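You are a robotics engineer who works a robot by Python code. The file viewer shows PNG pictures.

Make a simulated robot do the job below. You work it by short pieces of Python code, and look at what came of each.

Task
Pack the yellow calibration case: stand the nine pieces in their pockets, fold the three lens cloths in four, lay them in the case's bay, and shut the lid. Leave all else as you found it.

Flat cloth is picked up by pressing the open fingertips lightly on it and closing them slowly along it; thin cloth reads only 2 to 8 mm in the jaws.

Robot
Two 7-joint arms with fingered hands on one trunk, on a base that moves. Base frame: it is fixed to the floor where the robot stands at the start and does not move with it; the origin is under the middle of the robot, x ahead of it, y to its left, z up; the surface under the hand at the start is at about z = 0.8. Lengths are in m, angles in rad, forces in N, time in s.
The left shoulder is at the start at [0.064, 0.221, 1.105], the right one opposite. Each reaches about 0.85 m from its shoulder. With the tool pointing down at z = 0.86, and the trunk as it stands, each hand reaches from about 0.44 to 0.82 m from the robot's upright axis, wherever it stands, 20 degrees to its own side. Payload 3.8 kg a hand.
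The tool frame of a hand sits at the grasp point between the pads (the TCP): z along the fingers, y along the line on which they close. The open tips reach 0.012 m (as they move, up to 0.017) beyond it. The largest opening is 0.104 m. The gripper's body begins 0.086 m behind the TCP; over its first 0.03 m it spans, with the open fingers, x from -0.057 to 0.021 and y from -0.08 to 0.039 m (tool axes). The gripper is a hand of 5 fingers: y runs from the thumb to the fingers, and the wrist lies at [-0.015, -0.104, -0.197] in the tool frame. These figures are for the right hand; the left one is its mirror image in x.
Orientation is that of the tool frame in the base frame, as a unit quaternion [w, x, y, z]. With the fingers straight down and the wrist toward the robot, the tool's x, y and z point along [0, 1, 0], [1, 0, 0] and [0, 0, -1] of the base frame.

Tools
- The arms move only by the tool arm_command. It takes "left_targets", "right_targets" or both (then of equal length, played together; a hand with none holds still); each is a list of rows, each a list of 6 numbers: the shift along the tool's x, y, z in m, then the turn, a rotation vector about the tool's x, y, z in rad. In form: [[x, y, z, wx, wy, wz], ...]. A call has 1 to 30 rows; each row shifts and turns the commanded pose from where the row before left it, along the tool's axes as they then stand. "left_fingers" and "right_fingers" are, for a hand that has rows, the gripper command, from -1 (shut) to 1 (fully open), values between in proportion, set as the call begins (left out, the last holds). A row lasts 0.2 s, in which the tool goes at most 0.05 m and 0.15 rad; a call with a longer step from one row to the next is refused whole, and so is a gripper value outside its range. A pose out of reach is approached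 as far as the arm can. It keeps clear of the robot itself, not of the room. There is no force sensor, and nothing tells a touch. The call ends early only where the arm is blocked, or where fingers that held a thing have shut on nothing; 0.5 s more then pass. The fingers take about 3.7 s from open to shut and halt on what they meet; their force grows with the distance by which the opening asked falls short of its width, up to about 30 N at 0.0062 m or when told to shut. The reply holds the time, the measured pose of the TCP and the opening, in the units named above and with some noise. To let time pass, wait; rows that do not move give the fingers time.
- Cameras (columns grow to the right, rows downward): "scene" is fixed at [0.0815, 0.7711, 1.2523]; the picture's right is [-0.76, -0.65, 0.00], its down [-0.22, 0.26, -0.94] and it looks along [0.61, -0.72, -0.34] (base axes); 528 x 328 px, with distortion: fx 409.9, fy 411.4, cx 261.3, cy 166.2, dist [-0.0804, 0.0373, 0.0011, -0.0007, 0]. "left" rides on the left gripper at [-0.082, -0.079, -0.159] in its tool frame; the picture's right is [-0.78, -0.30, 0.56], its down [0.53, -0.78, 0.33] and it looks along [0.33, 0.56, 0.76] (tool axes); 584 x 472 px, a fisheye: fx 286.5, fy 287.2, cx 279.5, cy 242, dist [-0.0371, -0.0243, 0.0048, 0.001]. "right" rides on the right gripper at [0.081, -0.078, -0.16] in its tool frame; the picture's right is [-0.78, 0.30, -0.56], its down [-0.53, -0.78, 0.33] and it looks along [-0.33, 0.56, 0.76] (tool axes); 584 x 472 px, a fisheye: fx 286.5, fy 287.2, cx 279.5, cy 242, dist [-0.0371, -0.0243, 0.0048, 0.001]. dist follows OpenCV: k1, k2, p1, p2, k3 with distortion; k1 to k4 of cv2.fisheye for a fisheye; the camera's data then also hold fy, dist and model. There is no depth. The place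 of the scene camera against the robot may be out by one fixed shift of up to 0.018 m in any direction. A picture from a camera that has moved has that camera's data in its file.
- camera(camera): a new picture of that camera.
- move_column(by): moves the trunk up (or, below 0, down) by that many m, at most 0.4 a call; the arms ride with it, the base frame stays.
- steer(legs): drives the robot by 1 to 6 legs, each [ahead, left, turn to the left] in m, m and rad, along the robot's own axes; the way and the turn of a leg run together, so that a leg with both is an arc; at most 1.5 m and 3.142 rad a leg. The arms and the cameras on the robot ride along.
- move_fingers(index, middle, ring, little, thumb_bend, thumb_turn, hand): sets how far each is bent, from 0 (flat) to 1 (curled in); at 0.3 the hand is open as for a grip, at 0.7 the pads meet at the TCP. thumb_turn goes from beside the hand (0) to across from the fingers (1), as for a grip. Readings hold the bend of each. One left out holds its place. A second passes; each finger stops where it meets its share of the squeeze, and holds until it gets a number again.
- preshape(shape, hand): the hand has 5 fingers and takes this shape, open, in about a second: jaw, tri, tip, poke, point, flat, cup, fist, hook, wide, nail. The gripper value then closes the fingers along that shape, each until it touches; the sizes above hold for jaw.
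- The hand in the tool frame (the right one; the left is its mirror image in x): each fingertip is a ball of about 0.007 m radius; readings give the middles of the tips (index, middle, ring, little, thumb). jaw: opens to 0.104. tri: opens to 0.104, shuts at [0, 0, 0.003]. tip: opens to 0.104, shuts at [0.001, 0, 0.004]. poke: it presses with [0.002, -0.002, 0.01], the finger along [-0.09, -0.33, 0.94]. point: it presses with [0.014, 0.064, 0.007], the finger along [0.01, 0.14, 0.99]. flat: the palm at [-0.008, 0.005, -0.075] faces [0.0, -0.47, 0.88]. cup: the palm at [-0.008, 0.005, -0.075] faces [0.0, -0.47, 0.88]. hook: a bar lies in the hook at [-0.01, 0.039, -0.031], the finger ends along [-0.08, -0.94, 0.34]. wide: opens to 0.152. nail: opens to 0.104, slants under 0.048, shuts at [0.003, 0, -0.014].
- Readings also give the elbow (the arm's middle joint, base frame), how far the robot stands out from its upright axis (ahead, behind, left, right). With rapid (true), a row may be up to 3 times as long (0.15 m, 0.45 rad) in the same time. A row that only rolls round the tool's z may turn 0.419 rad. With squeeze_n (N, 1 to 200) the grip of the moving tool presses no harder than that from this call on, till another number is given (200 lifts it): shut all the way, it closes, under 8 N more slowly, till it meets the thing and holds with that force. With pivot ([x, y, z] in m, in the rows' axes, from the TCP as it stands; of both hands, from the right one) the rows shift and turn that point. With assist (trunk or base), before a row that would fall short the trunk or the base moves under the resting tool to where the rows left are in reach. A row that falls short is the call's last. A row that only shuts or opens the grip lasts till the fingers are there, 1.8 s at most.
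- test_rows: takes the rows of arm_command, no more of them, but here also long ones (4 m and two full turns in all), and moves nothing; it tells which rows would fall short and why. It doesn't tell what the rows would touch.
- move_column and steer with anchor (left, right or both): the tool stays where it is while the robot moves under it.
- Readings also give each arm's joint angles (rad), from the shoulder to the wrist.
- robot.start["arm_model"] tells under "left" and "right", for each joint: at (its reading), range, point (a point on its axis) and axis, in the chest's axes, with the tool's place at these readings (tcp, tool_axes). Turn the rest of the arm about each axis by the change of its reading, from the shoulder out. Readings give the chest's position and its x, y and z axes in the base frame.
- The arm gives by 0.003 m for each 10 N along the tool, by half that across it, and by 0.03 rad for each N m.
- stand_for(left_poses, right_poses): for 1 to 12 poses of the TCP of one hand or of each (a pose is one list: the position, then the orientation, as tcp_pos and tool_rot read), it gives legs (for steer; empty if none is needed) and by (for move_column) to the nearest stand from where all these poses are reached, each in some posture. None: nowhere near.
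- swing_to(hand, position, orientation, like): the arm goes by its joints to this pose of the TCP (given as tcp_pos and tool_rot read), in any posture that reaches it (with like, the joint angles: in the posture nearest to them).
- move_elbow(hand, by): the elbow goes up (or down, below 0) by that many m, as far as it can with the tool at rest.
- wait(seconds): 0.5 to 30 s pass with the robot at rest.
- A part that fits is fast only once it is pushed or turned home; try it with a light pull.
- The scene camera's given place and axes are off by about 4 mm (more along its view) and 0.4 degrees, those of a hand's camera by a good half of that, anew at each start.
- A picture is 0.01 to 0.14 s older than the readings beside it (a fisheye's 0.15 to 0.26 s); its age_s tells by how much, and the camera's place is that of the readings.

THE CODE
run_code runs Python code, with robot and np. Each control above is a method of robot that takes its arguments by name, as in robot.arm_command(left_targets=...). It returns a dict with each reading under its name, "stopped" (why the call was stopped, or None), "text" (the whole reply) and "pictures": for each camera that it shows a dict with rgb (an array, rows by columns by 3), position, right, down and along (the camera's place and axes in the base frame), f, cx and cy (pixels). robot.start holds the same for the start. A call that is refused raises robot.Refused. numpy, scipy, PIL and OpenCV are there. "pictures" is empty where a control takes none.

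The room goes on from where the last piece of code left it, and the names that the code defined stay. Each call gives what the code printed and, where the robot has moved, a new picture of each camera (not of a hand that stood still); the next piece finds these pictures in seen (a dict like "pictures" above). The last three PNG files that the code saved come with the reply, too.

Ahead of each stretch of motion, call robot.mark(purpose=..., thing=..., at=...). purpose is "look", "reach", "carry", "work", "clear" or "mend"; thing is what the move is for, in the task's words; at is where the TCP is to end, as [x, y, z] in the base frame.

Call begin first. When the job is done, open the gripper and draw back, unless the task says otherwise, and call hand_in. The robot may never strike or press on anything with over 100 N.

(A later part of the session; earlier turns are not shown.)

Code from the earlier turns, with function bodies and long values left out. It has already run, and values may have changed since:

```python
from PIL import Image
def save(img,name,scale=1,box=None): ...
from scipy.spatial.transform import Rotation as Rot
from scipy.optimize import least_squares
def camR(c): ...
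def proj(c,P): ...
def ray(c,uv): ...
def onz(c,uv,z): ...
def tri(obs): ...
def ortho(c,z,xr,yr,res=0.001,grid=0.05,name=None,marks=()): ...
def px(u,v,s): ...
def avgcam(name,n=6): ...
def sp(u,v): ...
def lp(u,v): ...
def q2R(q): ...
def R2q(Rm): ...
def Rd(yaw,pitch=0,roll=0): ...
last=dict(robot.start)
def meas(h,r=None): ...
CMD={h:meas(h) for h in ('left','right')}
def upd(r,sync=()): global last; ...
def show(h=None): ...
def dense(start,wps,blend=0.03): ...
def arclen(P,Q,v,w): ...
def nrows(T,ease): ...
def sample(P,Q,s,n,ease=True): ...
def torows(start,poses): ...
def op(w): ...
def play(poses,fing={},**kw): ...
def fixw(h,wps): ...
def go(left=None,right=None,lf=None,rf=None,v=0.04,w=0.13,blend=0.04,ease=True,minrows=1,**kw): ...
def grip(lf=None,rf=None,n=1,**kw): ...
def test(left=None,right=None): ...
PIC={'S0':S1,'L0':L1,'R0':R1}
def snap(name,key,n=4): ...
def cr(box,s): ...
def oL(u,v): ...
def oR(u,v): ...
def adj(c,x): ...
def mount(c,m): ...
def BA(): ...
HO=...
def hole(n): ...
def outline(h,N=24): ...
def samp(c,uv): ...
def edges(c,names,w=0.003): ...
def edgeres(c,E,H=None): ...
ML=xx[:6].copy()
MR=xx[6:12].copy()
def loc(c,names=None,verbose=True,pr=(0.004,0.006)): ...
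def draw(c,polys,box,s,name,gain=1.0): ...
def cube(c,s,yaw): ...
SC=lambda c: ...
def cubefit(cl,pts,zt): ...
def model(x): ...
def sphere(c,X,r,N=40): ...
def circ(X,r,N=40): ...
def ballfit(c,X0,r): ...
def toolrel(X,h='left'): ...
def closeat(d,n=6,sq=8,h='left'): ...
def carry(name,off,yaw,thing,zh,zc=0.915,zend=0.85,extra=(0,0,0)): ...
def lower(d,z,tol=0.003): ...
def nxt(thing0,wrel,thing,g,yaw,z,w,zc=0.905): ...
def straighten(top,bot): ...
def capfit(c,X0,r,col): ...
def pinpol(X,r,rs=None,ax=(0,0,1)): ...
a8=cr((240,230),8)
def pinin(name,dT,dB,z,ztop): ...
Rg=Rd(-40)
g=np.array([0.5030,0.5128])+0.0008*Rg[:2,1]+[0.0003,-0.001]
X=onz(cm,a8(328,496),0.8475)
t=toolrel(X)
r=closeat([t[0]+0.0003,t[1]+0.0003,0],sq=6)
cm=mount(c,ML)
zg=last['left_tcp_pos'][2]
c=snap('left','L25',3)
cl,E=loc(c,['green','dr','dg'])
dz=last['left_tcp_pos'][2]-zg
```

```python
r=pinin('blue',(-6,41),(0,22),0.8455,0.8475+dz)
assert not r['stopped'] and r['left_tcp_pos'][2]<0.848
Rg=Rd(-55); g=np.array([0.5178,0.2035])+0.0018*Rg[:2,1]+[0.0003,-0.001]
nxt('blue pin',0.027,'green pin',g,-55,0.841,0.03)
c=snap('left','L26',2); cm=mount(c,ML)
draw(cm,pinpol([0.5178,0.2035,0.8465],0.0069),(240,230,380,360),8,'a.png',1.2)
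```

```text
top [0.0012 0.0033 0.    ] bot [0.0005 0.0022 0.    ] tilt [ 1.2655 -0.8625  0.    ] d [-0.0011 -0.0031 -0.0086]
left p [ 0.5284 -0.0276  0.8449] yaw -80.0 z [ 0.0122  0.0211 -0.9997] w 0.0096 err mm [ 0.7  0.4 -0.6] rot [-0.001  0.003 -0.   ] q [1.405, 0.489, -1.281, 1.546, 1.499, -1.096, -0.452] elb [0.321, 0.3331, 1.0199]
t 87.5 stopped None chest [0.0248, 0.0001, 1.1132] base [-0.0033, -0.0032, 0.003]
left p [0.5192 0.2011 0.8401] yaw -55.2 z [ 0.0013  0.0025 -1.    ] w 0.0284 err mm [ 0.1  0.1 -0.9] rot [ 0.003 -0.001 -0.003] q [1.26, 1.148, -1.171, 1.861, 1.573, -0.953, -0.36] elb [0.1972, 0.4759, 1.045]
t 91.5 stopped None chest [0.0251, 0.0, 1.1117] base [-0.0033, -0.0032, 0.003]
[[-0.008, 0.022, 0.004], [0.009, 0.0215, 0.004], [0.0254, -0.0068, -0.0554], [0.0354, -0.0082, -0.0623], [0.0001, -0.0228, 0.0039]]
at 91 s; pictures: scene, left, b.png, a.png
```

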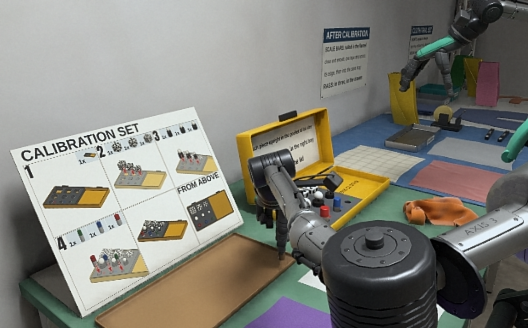

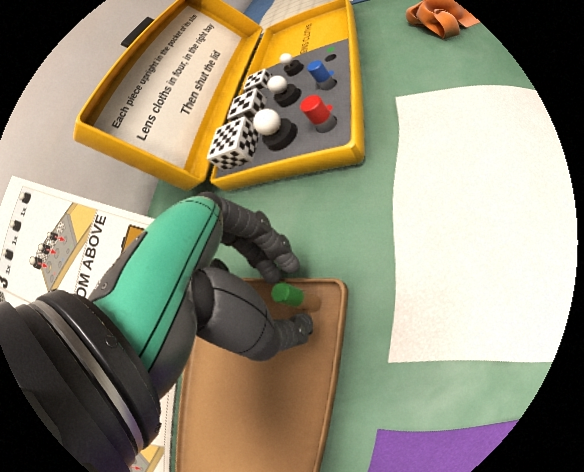

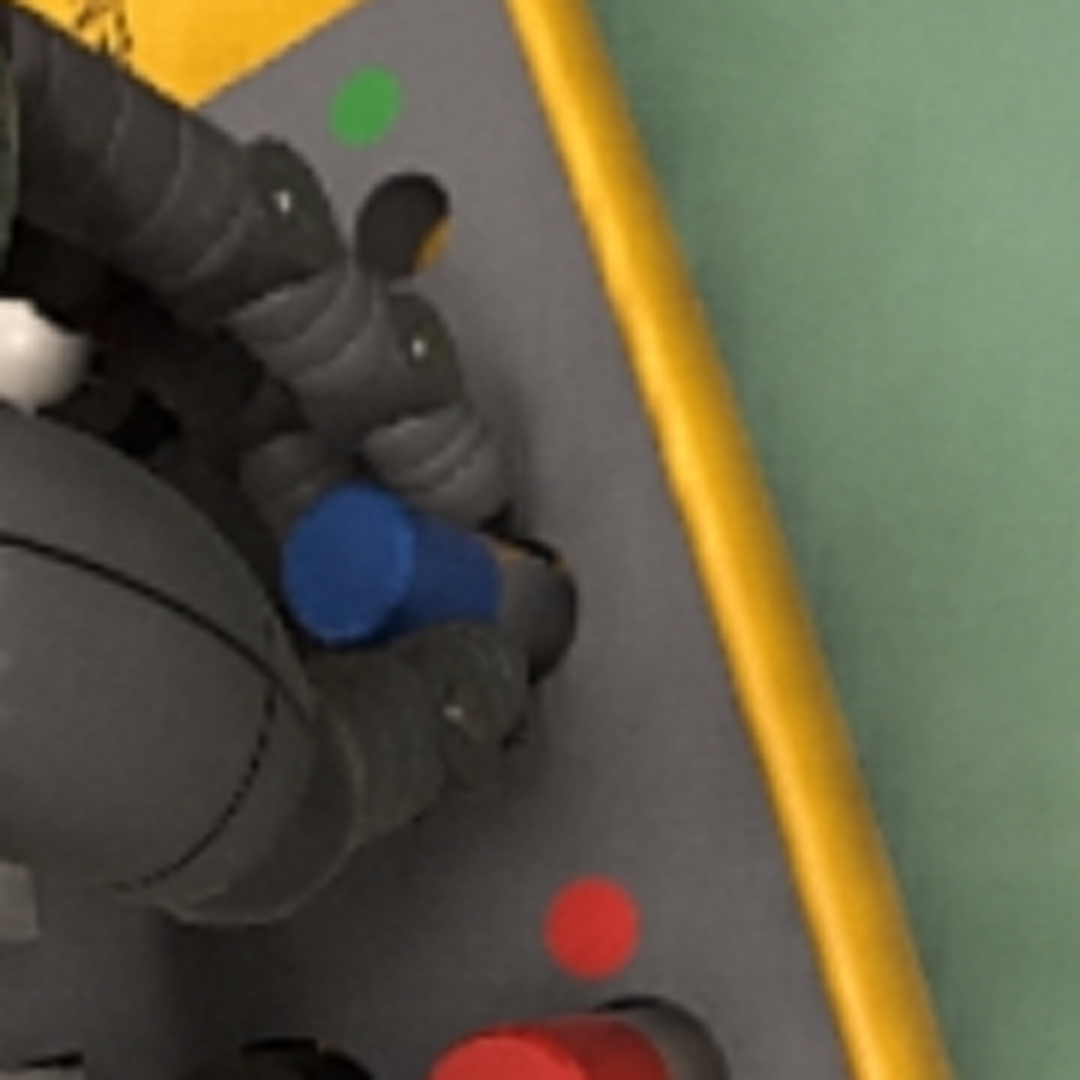

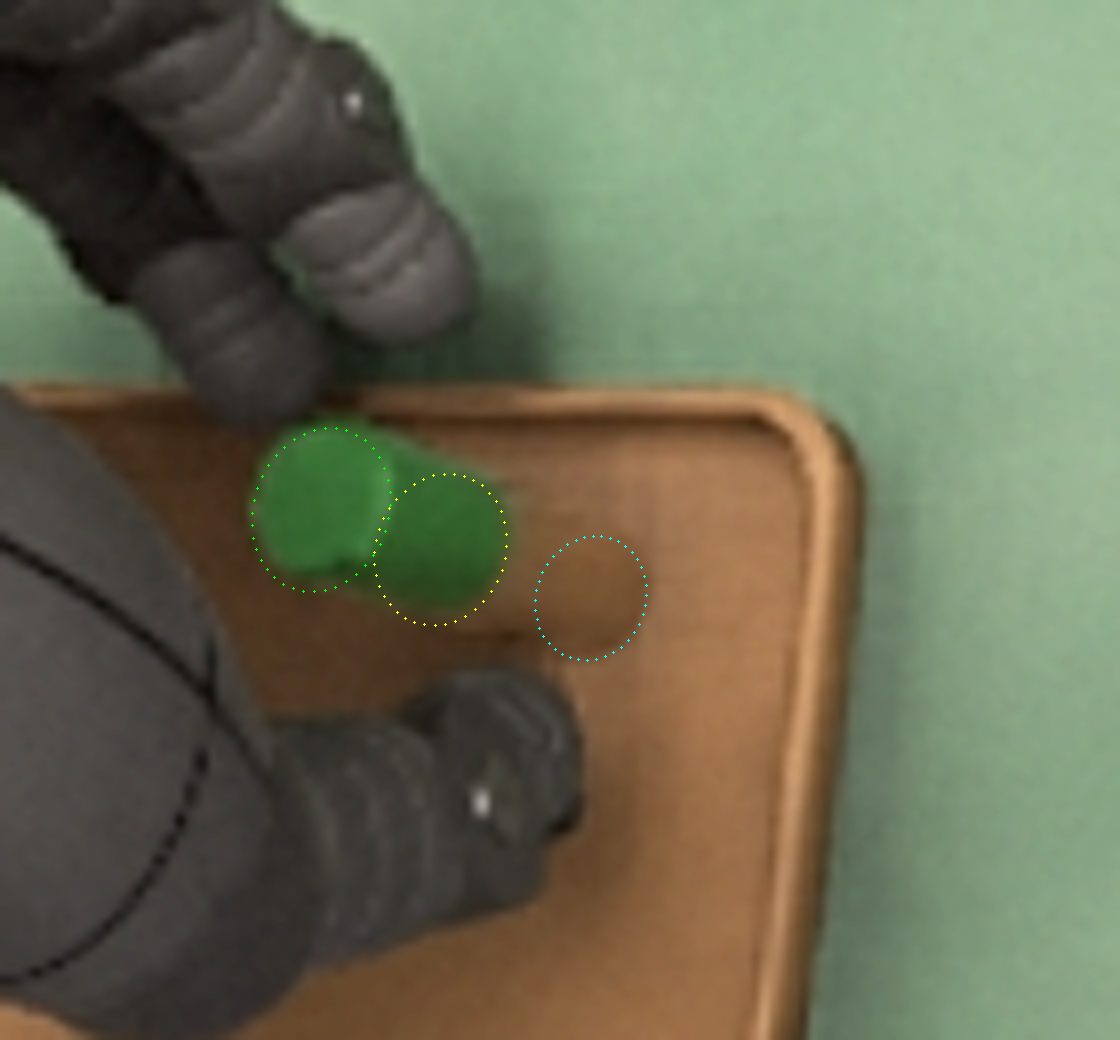

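```python
X=onz(cm,a8(323,496),0.8465); t=toolrel(X); print(X,t)
r=closeat([0,0,0],n=1,sq=6); show('left'); print(r['left_fingertips'])
c=snap('left','L27',2); cm=mount(c,ML); zg=last['left_tcp_pos'][2]
draw(cm,pinpol(X,0.0069),(240,230,380,360),8,'b.png',1.5)
```

```text
[0.5177 0.2024 0.8465] [-0.0005 -0.0019 -0.0064]
left p [0.5191 0.2011 0.8401] yaw -55.2 z [ 0.0013  0.0025 -1.    ] w 0.0046 err mm [-0.   0.1 -0.9] rot [ 0.003 -0.001 -0.003] q [1.26, 1.148, -1.171, 1.862, 1.573, -0.953, -0.36] elb [0.1972, 0.4759, 1.045]
t 93.2 stopped None chest [0.0252, 0.0, 1.1117] base [-0.0033, -0.0032, 0.003]
[[-0.0089, 0.0093, 0.0039], [0.0091, 0.009, 0.0044], [0.0251, -0.0073, -0.0602], [0.0359, -0.0082, -0.0654], [-0.0002, -0.0121, 0.0027]]
at 93 s; pictures: scene, left, b.png
```

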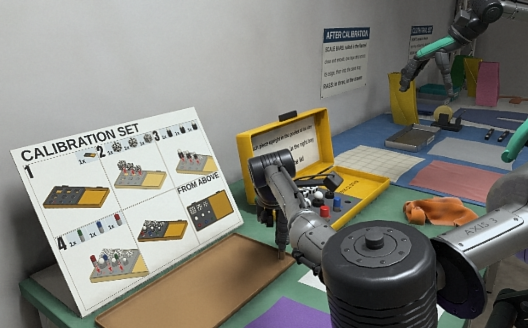

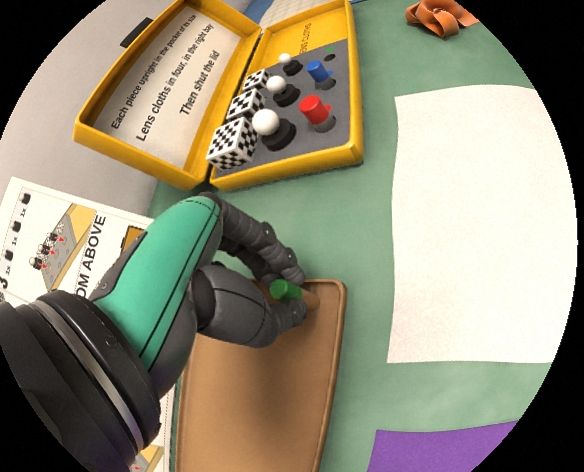

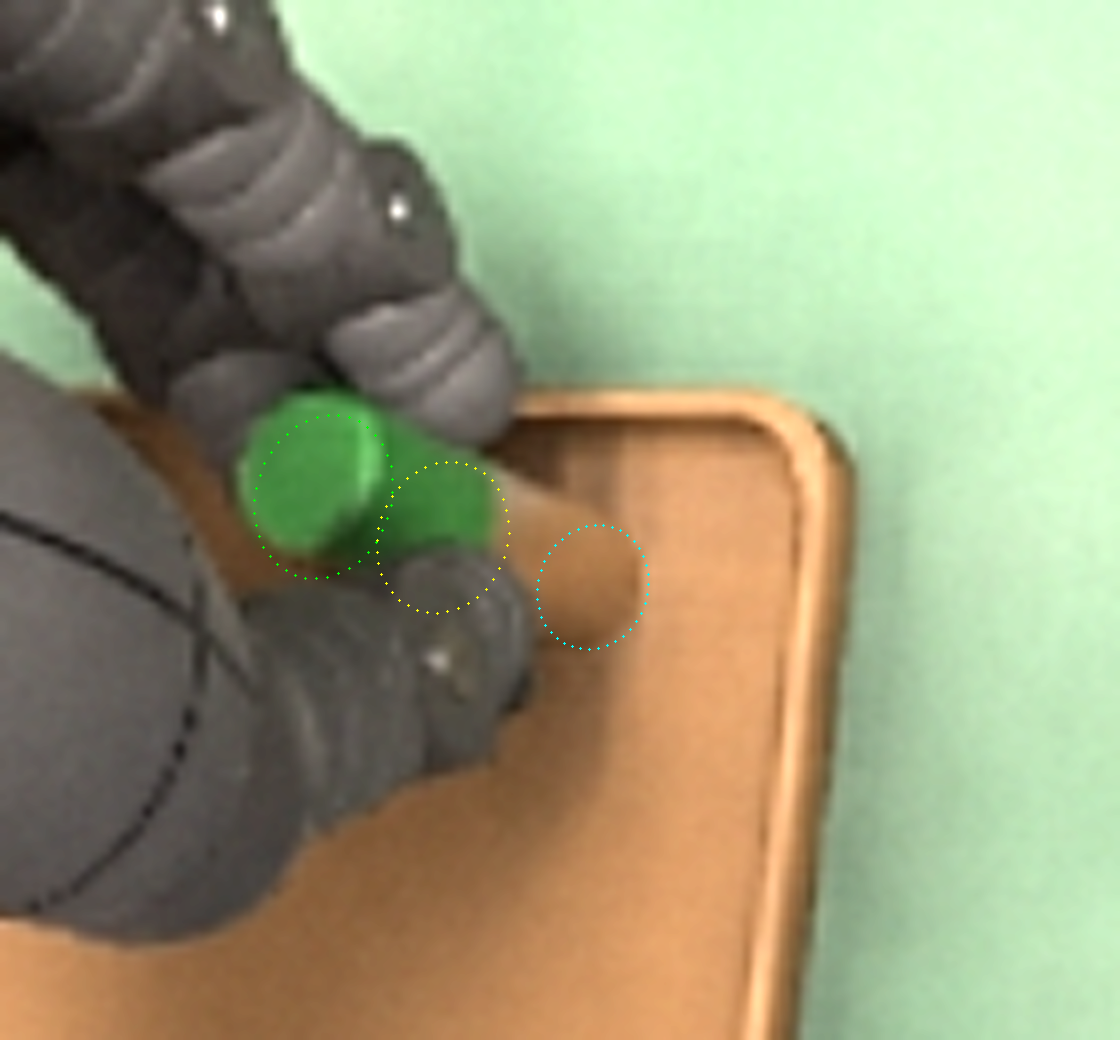

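```python
Rp=carry('green',[0.0,-0.0007],-80,'green pin',0.869,zc=0.915,extra=(-0.0006,0.0005,0))
c=snap('left','L28',3)
cl,E=loc(c,['db','dr','dg'])
dz=last['left_tcp_pos'][2]-zg
draw(cl,pinpol([*hole('green')[:2],0.8465+dz],0.0069)+[(outline(HO['green'],48)[0],(255,0,255)),(outline(HO['dg'],48)[0],(255,0,255))],(240,230,380,360),8,'a.png',1.4)
```

```text
left p [ 0.5325 -0.084   0.8678] yaw -80.1 z [-0.0036 -0.0043 -1.    ] w 0.0043 err mm [ 0.2  0.2 -1.2] rot [-0.004  0.004 -0.002] q [1.466, 0.33, -1.292, 1.429, 1.51, -1.098, -0.4] elb [0.34, 0.2891, 1.0299]
t 95.7 stopped None chest [0.025, 0.0003, 1.1124] base [-0.0033, -0.0032, 0.003]
[[-0.0097, 0.009, 0.0035], [0.008, 0.0102, 0.0034], [0.0249, -0.0051, -0.0652], [0.0364, -0.006, -0.0693], [-0.0002, -0.0121, 0.0027]]
loc [ 0.0005 -0.0001  0.0004 -0.0034  0.0011 -0.0003] 70 med res mm 0.11371621043711645
at 96 s; pictures: scene, left, a.png
```

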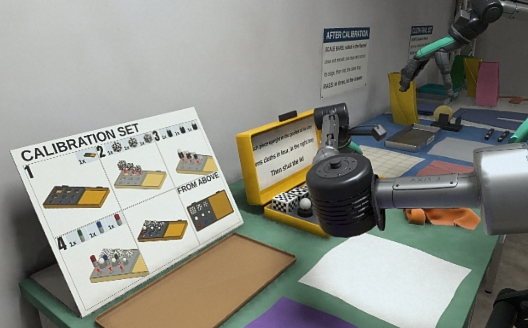

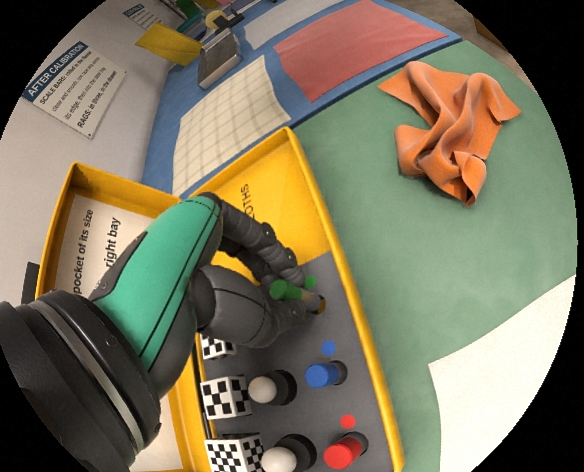

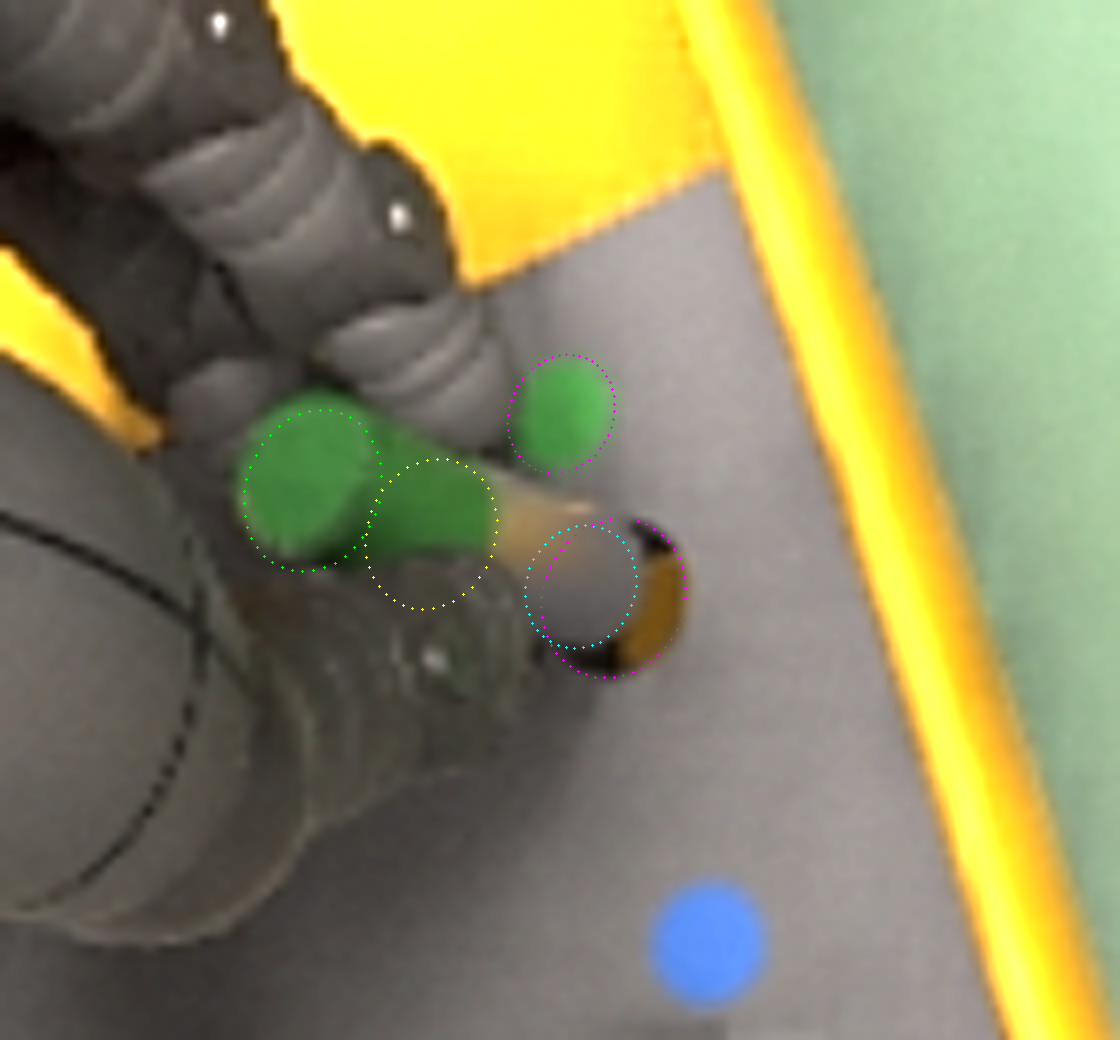

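```python
r=pinin('green',(-4,-16),(8,-6),0.844,0.8465+dz)
assert not r['stopped'] and r['left_tcp_pos'][2]<0.847
p,Rp=CMD['left']
robot.mark(purpose='clear',thing='green pin',at=[0.50,0.0,0.93])
grip(lf=op(0.025))
r=go(left=[([p[0],p[1],0.895],Rp),([0.49,0.0,0.93],Rd(-65))])
show()
c=snap('left','L29',3); c2_=snap('right','R29',3)
save(c['rgb'],'a.png',2.5); save(c2_['rgb'],'c.png',4,(20,80,300,450))
```

```text
top [ 0.0001 -0.0015  0.    ] bot [-0.001  -0.0003  0.    ] tilt [-1.3956 -1.3444  0.    ] d [ 0.      0.0013 -0.0072]
left p [ 0.532  -0.0826  0.8435] yaw -80.0 z [ 0.0242 -0.024  -0.9994] w 0.0041 err mm [-0.3  0.2 -0.5] rot [ 0.    -0.001 -0.   ] q [1.414, 0.353, -1.302, 1.45, 1.471, -1.035, -0.422] elb [0.334, 0.2951, 1.016]
t 97.2 stopped None chest [0.0249, -0.0, 1.1125] base [-0.0033, -0.0032, 0.003]
left p [0.49   0.0004 0.9294] yaw -65.0 z [ 0.0015  0.0024 -1.    ] w 0.0263 err mm [ 0.   0.4 -0.6] rot [ 0.002 -0.002 -0.001] q [1.508, 0.675, -1.223, 1.883, 1.422, -1.162, 0.023] elb [0.3041, 0.382, 1.0538]
right p [ 0.4251 -0.2514  1.1   ] yaw 0.3 z [ 0.0028  0.     -1.    ] w 0.1037 err mm [-0.2  0.2  0. ] rot [0. 0. 0.] q [0.276, 1.986, 0.464, 2.246, 1.77, -1.248, 0.845] elb [0.0791, -0.4829, 1.2381]
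t 100.4 stopped None chest [0.0248, -0.0001, 1.1129] base [-0.0033, -0.0032, 0.003]
at 100 s; pictures: scene, left, b.png, a.png, c.png
```

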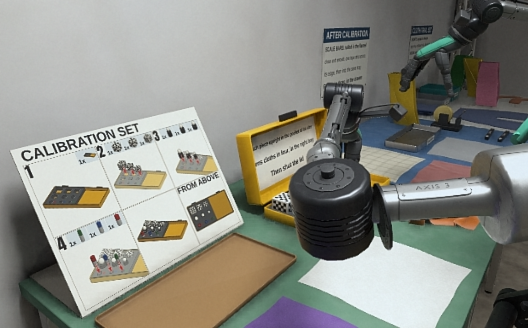

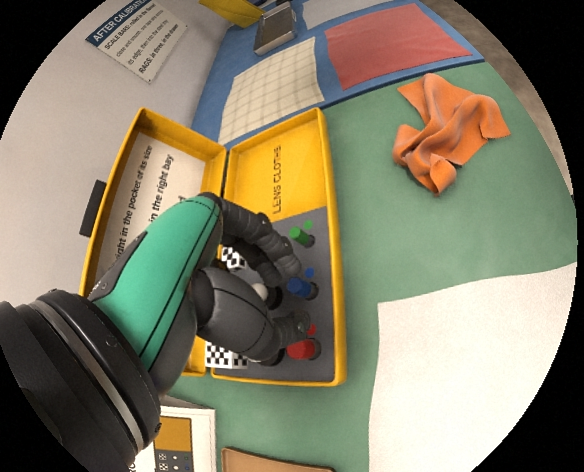

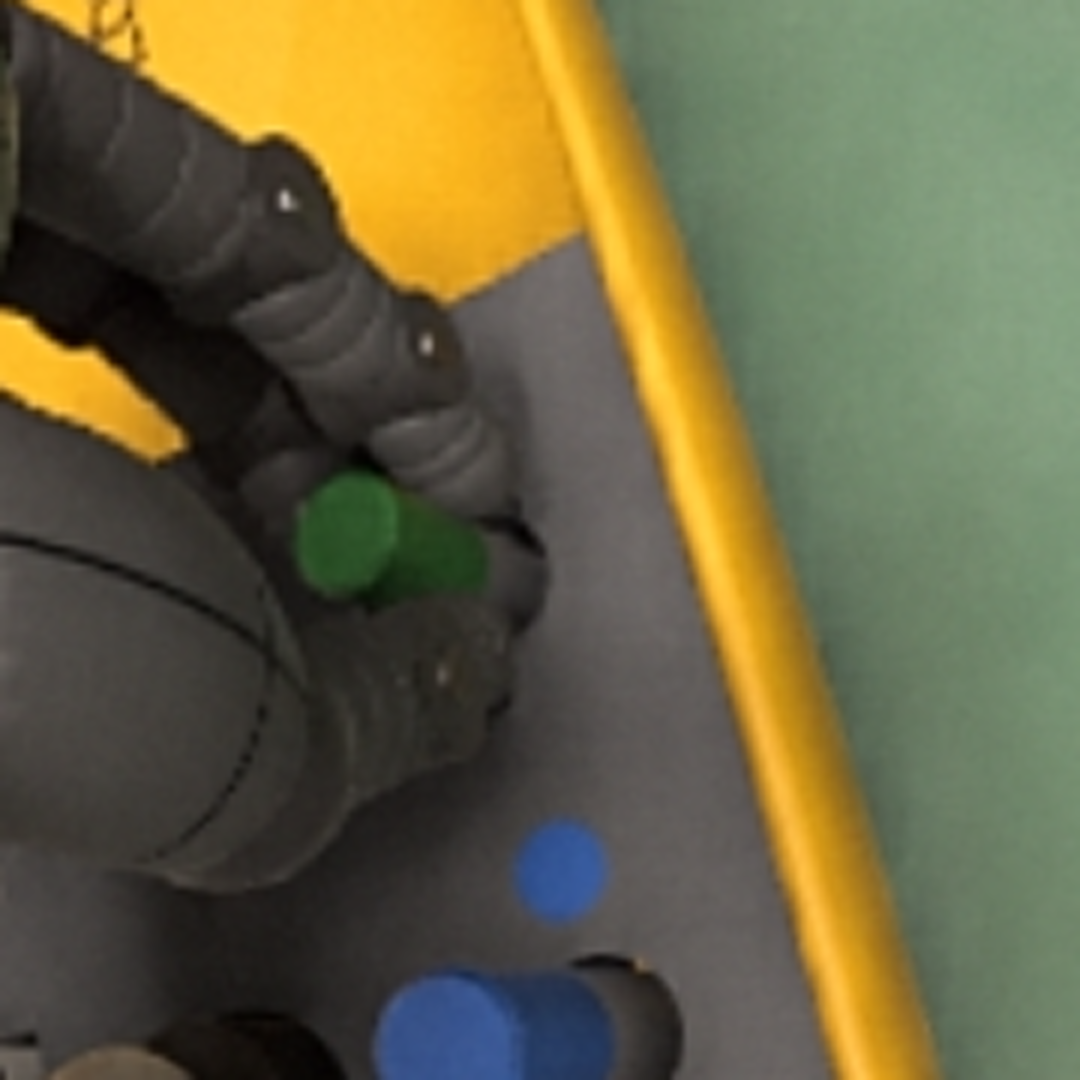

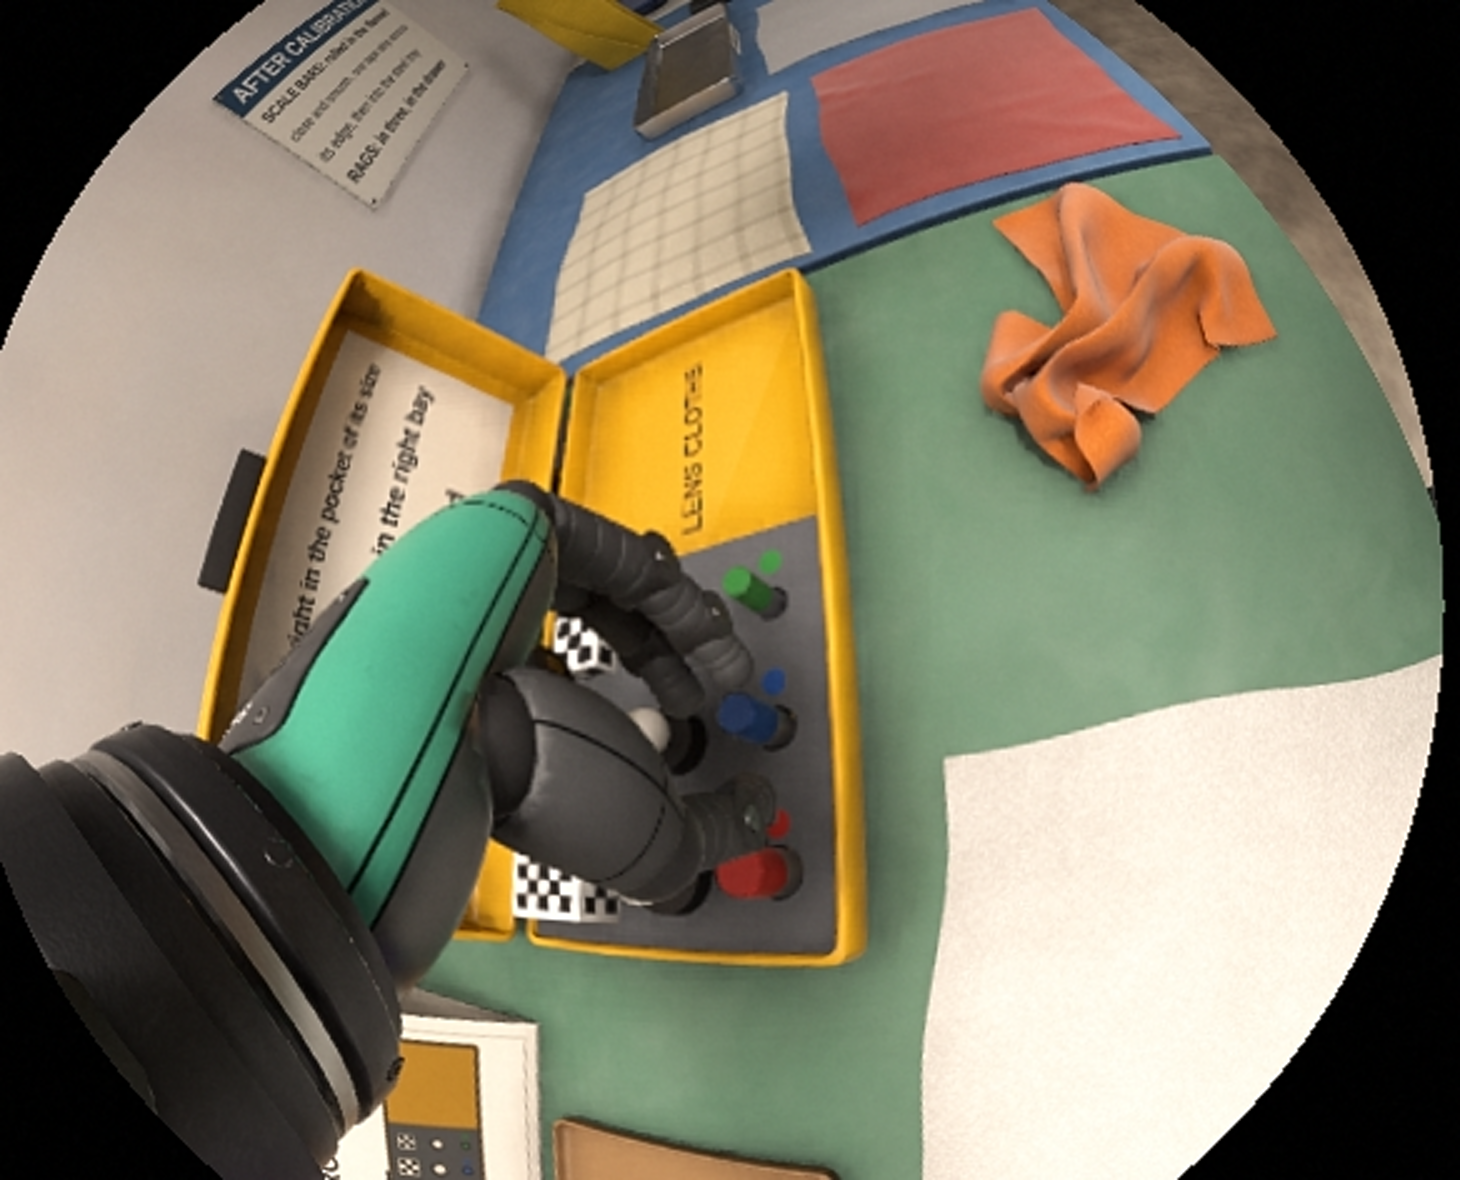

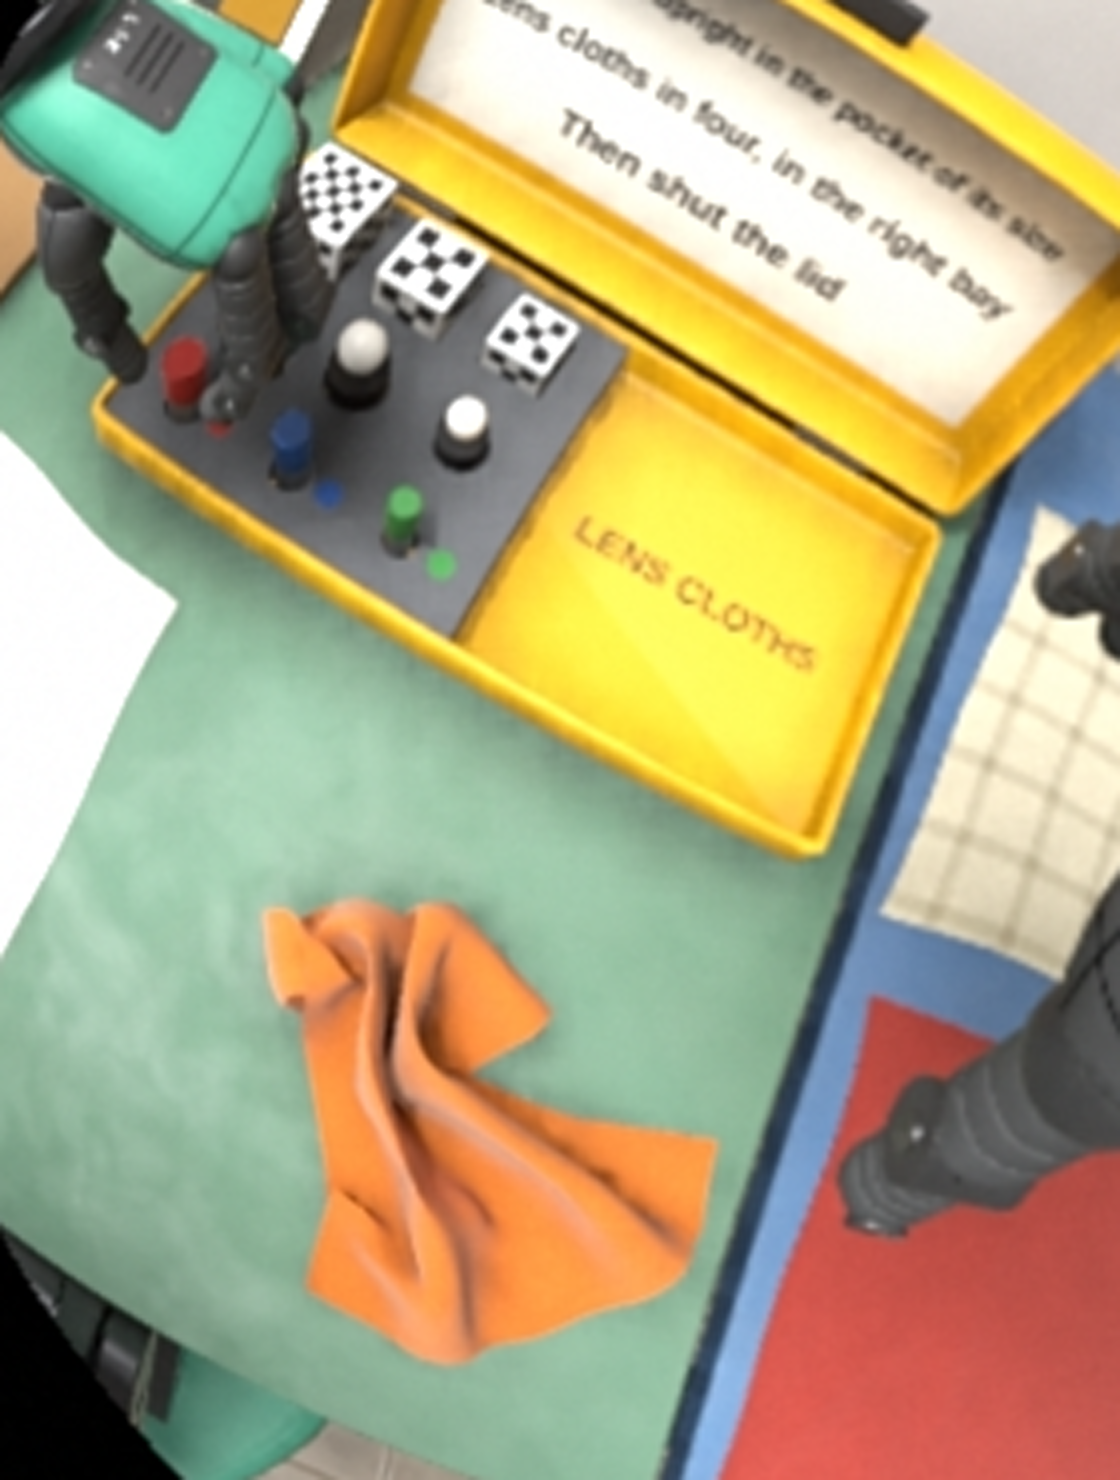

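```python
AM=robot.start['arm_model']
def fk(h,q):
    m=AM[h]; Rm=np.eye(3); t=np.zeros(3); pts=[]
    for a,p,q0,qi in zip(m['axis'],m['point'],m['at'],q):
        pts.append(Rm@np.array(p)+t)
        Rj=Rot.from_rotvec(np.array(a)/np.linalg.norm(a)*(qi-q0)).as_matrix()
        t=Rm@(np.array(p)-Rj@np.array(p))+t; Rm=Rm@Rj
    return Rm@np.array(m['tcp'])+t, Rm@np.array(m['tool_axes']).T, np.array(pts)
def chest(r=None):
    r=r or last; return np.array(r['chest position']),np.array(r['chest axes']).T
for h in ('left','right'):
    cp,cRm=chest(); p,Rm,pts=fk(h,last[h+'_joint angles']); print(h,cp+cRm@p,last[h+'_tcp_pos'],cp+cRm@pts[3],last[h+'_elbow'])
def ik(h,p,Rm,ch,q0):
    cp,cRm=ch; pl=cRm.T@(np.array(p)-cp); Rl=cRm.T@Rm; rg=np.array(AM[h]['range']); q0=np.array(q0)
    def res(q):
        a,b,_=fk(h,q); return np.r_[(a-pl)/0.001,Rot.from_matrix(b@Rl.T).as_rotvec()/0.005,(q-q0)*0.3]
    s=least_squares(res,np.clip(q0,rg[:,0]+.06,rg[:,1]-.06),bounds=(rg[:,0]+0.05,rg[:,1]-0.05),max_nfev=40)
    return s.x,np.linalg.norm(s.fun[:6]),cp+cRm@fk(h,s.x)[2][3]
def P7(p,Rm): return [float(x) for x in p]+R2q(Rm)
zl=0.803
for yaw in (20,):
    lp_=[P7([0.44,0.215,zl],Rd(-yaw)),P7([0.33,0.215,0.9],Rd(-yaw)),P7([0.225,0.215,zl+.01],Rd(-yaw))]
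    rp_=[P7([0.44,0.01,zl],Rd(yaw)),P7([0.33,0.01,0.9],Rd(yaw)),P7([0.225,0.01,zl+.01],Rd(yaw))]
    r=robot.stand_for(left_poses=lp_,right_poses=rp_); print({k:v for k,v in r.items() if k in('legs','by','text')})
    r=robot.stand_for(left_poses=lp_,right_poses=rp_+[P7([0.6,-0.2,0.82],Rd(90))]); print({k:v for k,v in r.items() if k in('legs','by','text')})
def mosaic(keys,xr,yr,res,z=0.793,name='a.png'):
    ims=[ortho(mount(PIC[k],ML if k[0]=='L' else MR) if k[0]!='S' else SC(PIC[k]),z,xr,yr,res) for k in keys]
    Image.fromarray(np.vstack(ims)).save(name)
mosaic(['L23','L26','S0'],(0.12,0.5),(-0.35,0.62),0.0008)
```

```text
left [ 0.4898 -0.0002  0.9299] [0.49, 0.0004, 0.9294] [0.304  0.3818 1.0542] [0.3041, 0.382, 1.0538]
right [ 0.4249 -0.2513  1.1005] [0.4251, -0.2514, 1.1] [ 0.0789 -0.483   1.2374] [0.0791, -0.4829, 1.2381]
{'text': 'legs: [[0.0, -0.075, 0.0]]\nby: 0.1', 'legs': [[0.0, -0.075, 0.0]], 'by': 0.1}
{'text': 'legs: [[-0.075, -0.225, 0.0], [0.0, 0.0, 0.524]]\nby: -0.1', 'legs': [[-0.075, -0.225, 0.0], [0.0, 0.0, 0.524]], 'by': -0.1}
at 100 s; pictures: scene, a.png
```

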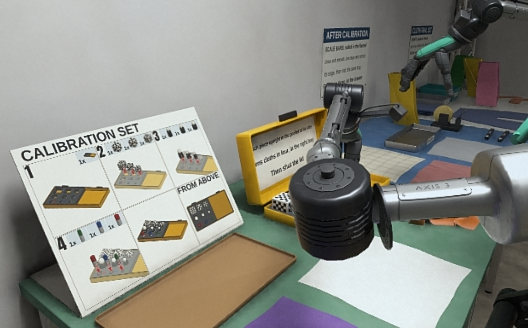

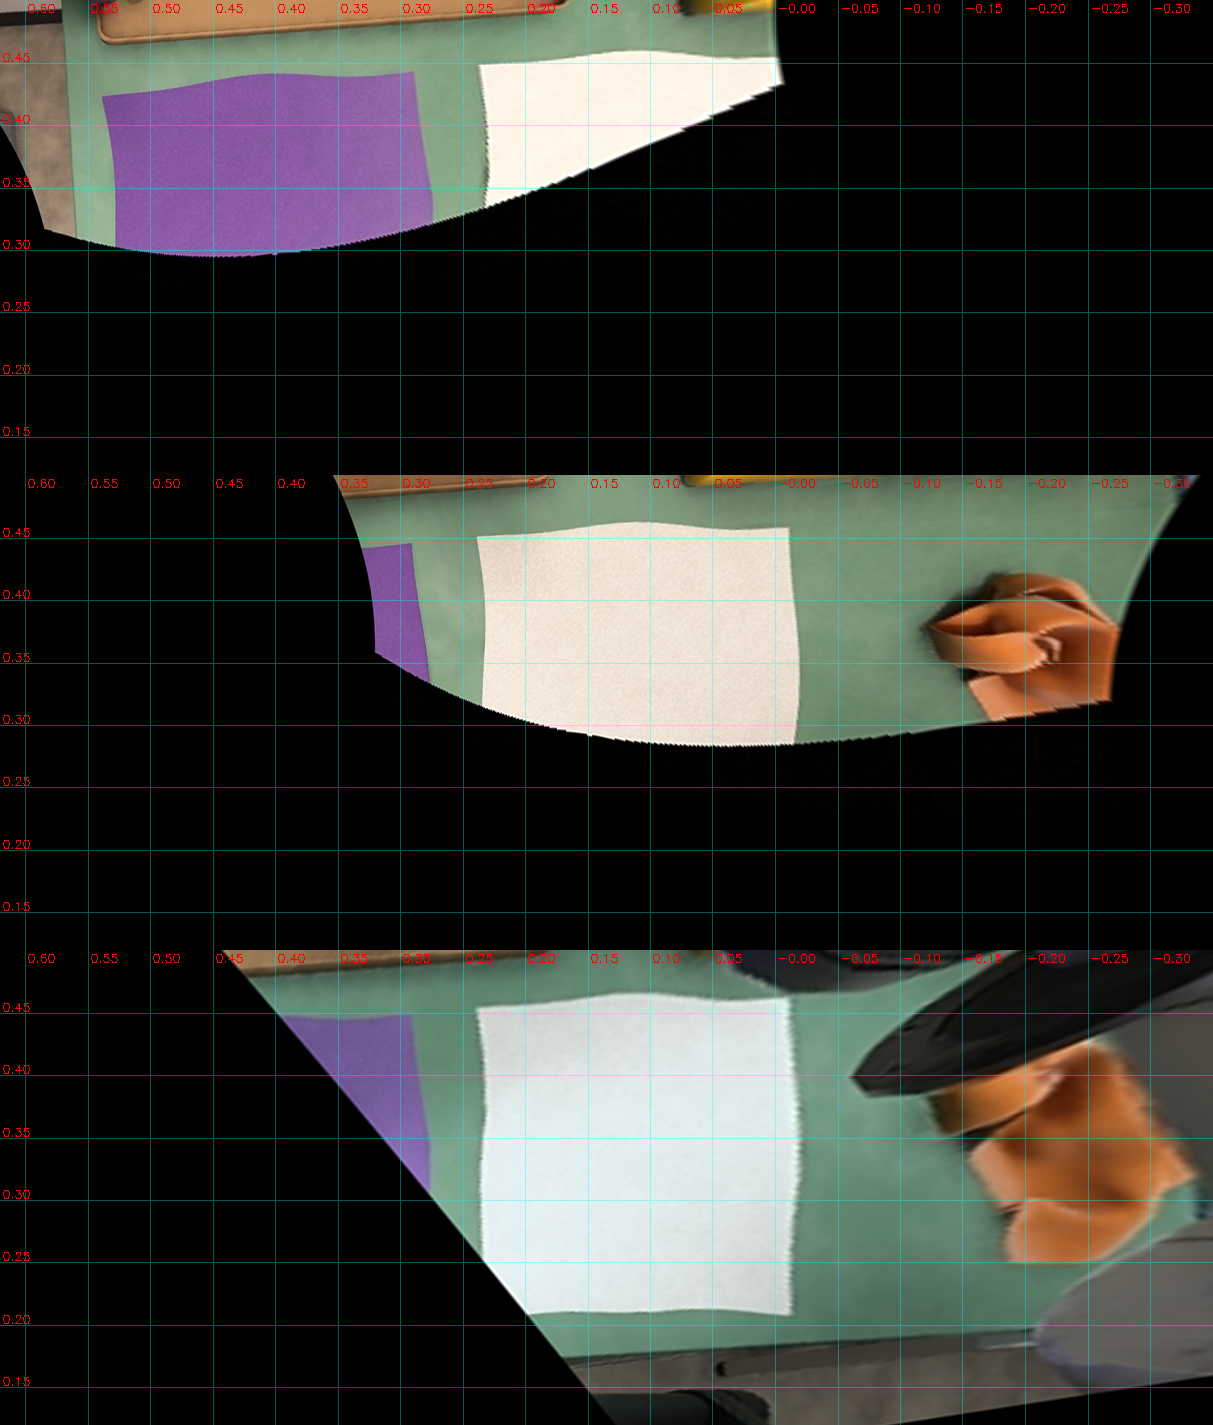

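```python
cp0,cR0=chest()
def stand(bx,by,dz=0): return (cp0+[bx,by,dz],cR0)
qL=[1.3,1.1,-1.15,1.8,1.3,-1.1,0.3]; qR=[1.3,1.1,1.15,1.8,-1.3,-1.1,-0.3]
for bx,by in ((-0.15,0.05),(-0.22,0.05),(-0.22,0.11),(-0.28,0.11)):
    print('stand',bx,by)
    for h,q0,p,Rm in [('left',qL,[0.44,0.215,zl],Rd(-20)),('left',qL,[0.33,0.215,0.9],Rd(-20)),('left',qL,[0.225,0.215,zl],Rd(-20)),('left',qL,[0.27,0.21,zl],Rd(-90)),('left',qL,[0.27,0.02,zl],Rd(-90)),
                      ('right',qR,[0.44,0.01,zl],Rd(20)),('right',qR,[0.33,0.01,0.9],Rd(20)),('right',qR,[0.225,0.01,zl],Rd(20)),('right',qR,[0.39,0.01,zl],Rd(90)),('right',qR,[0.39,0.22,zl],Rd(90)),('right',qR,[0.6,-0.25,0.82],Rd(90)),('right',qR,[0.65,-0.2,0.82],Rd(0))]:
        q,e,el=ik(h,p,Rm,stand(bx,by),q0); print('  ',h,p,round(e,1),np.round(q,2),np.round(el-[bx,by,0],2))
```

```text
stand -0.15 0.05
   left [0.44, 0.215, 0.803] 0.0 [ 1.24  0.89 -1.21  1.74  0.93 -0.99  0.54] [0.25 0.43 1.01]
   left [0.33, 0.215, 0.9] 0.0 [ 1.31  1.17 -1.12  2.25  1.04 -1.21  0.73] [0.19 0.48 1.06]
   left [0.225, 0.215, 0.803] 17.4 [ 1.01  1.33 -1.23  2.46  0.71 -1.03  0.92] [0.14 0.5  1.05]
   left [0.27, 0.21, 0.803] 0.0 [ 1.07  1.15 -1.1   1.99  1.76 -1.09 -0.92] [0.18 0.48 1.02]
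   left [0.27, 0.02, 0.803] 0.0 [ 1.24  0.62 -1.3   1.89  1.42 -1.06 -0.44] [0.29 0.37 0.99]
   right [0.44, 0.01, 0.803] 0.0 [ 0.59 -0.35 -0.09  1.65 -0.15 -1.45 -0.25] [ 0.2  -0.12  0.87]
   right [0.33, 0.01, 0.9] 0.0 [ 0.47 -0.35 -0.28  2.15 -0.22 -1.86 -0.19] [ 0.17 -0.11  0.85]
   right [0.225, 0.01, 0.803] 189.1 [ 2.18 -0.35  2.52  2.3  -1.08 -1.69 -2.39] [ 0.33 -0.14  1.2 ]
   right [0.39, 0.01, 0.803] 174.7 [ 1.99 -0.35  2.52  1.59 -1.25 -1.66  2.95] [ 0.34 -0.14  1.15]
   right [0.39, 0.22, 0.803] 271.8 [ 1.09 -0.35  2.52  0.08 -0.62 -0.94  2.95] [ 0.27 -0.14  0.91]
   right [0.6, -0.25, 0.82] 179.3 [ 2.05 -0.1   2.52  1.29 -1.23 -1.08  2.95] [ 0.35 -0.21  1.17]
   right [0.65, -0.2, 0.82] 12.5 [ 1.52  0.03  0.35  0.19 -0.25 -0.83 -0.13] [ 0.35 -0.24  1.06]
stand -0.22 0.05
   left [0.44, 0.215, 0.803] 0.0 [ 1.41  0.72 -1.36  1.39  1.08 -0.89  0.4 ] [0.29 0.39 1.03]
   left [0.33, 0.215, 0.9] 0.0 [ 1.37  1.   -1.14  1.97  1.06 -1.19  0.6 ] [0.23 0.45 1.05]
   left [0.225, 0.215, 0.803] 0.0 [ 1.07  1.22 -1.21  2.31  0.73 -1.04  0.86] [0.17 0.49 1.03]
   left [0.27, 0.21, 0.803] 0.0 [ 1.13  0.94 -1.07  1.69  1.75 -1.21 -1.01] [0.23 0.44 1.  ]
   left [0.27, 0.02, 0.803] 0.0 [ 1.28  0.5  -1.26  1.59  1.52 -1.1  -0.64] [0.31 0.34 0.99]
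   right [0.44, 0.01, 0.803] 64.4 [ 1.79 -0.35  2.52  0.45 -2.18 -0.87 -0.45] [ 0.34 -0.14  1.09]
   right [0.33, 0.01, 0.9] 0.0 [ 0.66 -0.35 -0.17  1.88 -0.17 -1.76 -0.19] [ 0.21 -0.12  0.88]
   right [0.225, 0.01, 0.803] 182.9 [ 2.09 -0.35  2.52  1.78 -1.17 -1.48 -1.95] [ 0.34 -0.14  1.17]
   right [0.39, 0.01, 0.803] 182.4 [ 1.95 -0.35  2.52  1.42 -1.15 -1.52  2.95] [ 0.34 -0.14  1.13]
   right [0.39, 0.22, 0.803] 253.5 [ 1.16 -0.35  2.52  0.08 -0.56 -0.77  2.95] [ 0.28 -0.14  0.93]
   right [0.6, -0.25, 0.82] 206.4 [ 1.95 -0.09  2.52  1.1  -1.11 -0.96  2.95] [ 0.36 -0.21  1.14]
   right [0.65, -0.2, 0.82] 66.1 [ 1.49  0.05  0.1   0.19 -0.05 -0.65 -0.07] [ 0.35 -0.24  1.06]
stand -0.22 0.11
   left [0.44, 0.215, 0.803] 0.0 [ 1.37  0.58 -1.29  1.37  0.95 -0.97  0.49] [0.31 0.36 1.01]
   left [0.33, 0.215, 0.9] 0.0 [ 1.4   0.84 -1.18  1.95  0.97 -1.27  0.72] [0.27 0.42 1.04]
   left [0.225, 0.215, 0.803] 0.0 [ 1.08  1.   -1.23  2.28  0.63 -1.2   0.95] [0.21 0.45 1.  ]
   left [0.27, 0.21, 0.803] 0.0 [ 1.19  0.82 -1.14  1.7   1.68 -1.17 -0.88] [0.25 0.42 1.  ]
   left [0.27, 0.02, 0.803] 0.0 [ 1.36  0.34 -1.36  1.48  1.52 -1.04 -0.57] [0.33 0.29 1.  ]
   right [0.44, 0.01, 0.803] 0.0 [ 0.84 -0.35  0.19  1.36 -0.15 -1.37 -0.44] [ 0.25 -0.13  0.9 ]
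   right [0.33, 0.01, 0.9] 0.0 [ 0.66 -0.35 -0.01  1.94 -0.15 -1.8  -0.36] [ 0.22 -0.12  0.88]
   right [0.225, 0.01, 0.803] 140.5 [ 2.19 -0.35  2.52  1.99 -1.12 -1.43 -2.11] [ 0.33 -0.14  1.2 ]
   right [0.39, 0.01, 0.803] 158.1 [ 2.03 -0.35  2.52  1.55 -1.19 -1.47  2.95] [ 0.34 -0.14  1.16]
   right [0.39, 0.22, 0.803] 247.1 [ 1.59 -0.35  2.52  0.81 -0.93 -1.41  2.95] [ 0.34 -0.14  1.03]
   right [0.6, -0.25, 0.82] 209.1 [ 1.95  0.01  2.52  1.06 -1.19 -0.96  2.95] [ 0.35 -0.24  1.14]
   right [0.65, -0.2, 0.82] 70.7 [ 1.5   0.17 -0.37  0.19  0.45 -0.64 -0.11] [ 0.35 -0.26  1.06]
stand -0.28 0.11
   left [0.44, 0.215, 0.803] 0.0 [ 1.43  0.38 -1.28  0.97  1.07 -0.9   0.26] [0.33 0.3  1.02]
   left [0.33, 0.215, 0.9] 0.0 [ 1.45  0.72 -1.2   1.68  1.01 -1.21  0.59] [0.29 0.39 1.04]
   left [0.225, 0.215, 0.803] 0.0 [ 1.16  0.9  -1.23  2.07  0.72 -1.15  0.83] [0.24 0.43 1.  ]
   left [0.27, 0.21, 0.803] 0.0 [ 1.28  0.67 -1.16  1.4   1.72 -1.22 -1.01] [0.29 0.38 1.  ]
   left [0.27, 0.02, 0.803] 0.0 [ 1.41  0.21 -1.34  1.15  1.64 -1.08 -0.78] [0.34 0.25 1.01]
   right [0.44, 0.01, 0.803] 0.0 [ 1.11 -0.35  0.4   0.96 -0.25 -1.2  -0.48] [ 0.3  -0.13  0.96]
   right [0.33, 0.01, 0.9] 0.0 [ 0.83 -0.35  0.08  1.68 -0.15 -1.69 -0.37] [ 0.25 -0.12  0.9 ]
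   right [0.225, 0.01, 0.803] 128.1 [ 2.13 -0.35  2.52  1.64 -1.24 -1.26 -1.79] [ 0.33 -0.14  1.18]
   right [0.39, 0.01, 0.803] 171.4 [ 1.99 -0.35  2.52  1.41 -1.09 -1.34  2.95] [ 0.34 -0.14  1.14]
   right [0.39, 0.22, 0.803] 240.3 [ 1.42 -0.35  2.52  0.45 -0.69 -0.96  2.95] [ 0.32 -0.14  0.99]
   right [0.6, -0.25, 0.82] 235.2 [ 1.87  0.01  2.52  0.9  -1.08 -0.84  2.95] [ 0.36 -0.24  1.11]
   right [0.65, -0.2, 0.82] 119.0 [ 1.48  0.11  0.09  0.19  0.02 -0.52 -0.14] [ 0.35 -0.26  1.05]
at 100 s; pictures: none, as the robot has not moved
```

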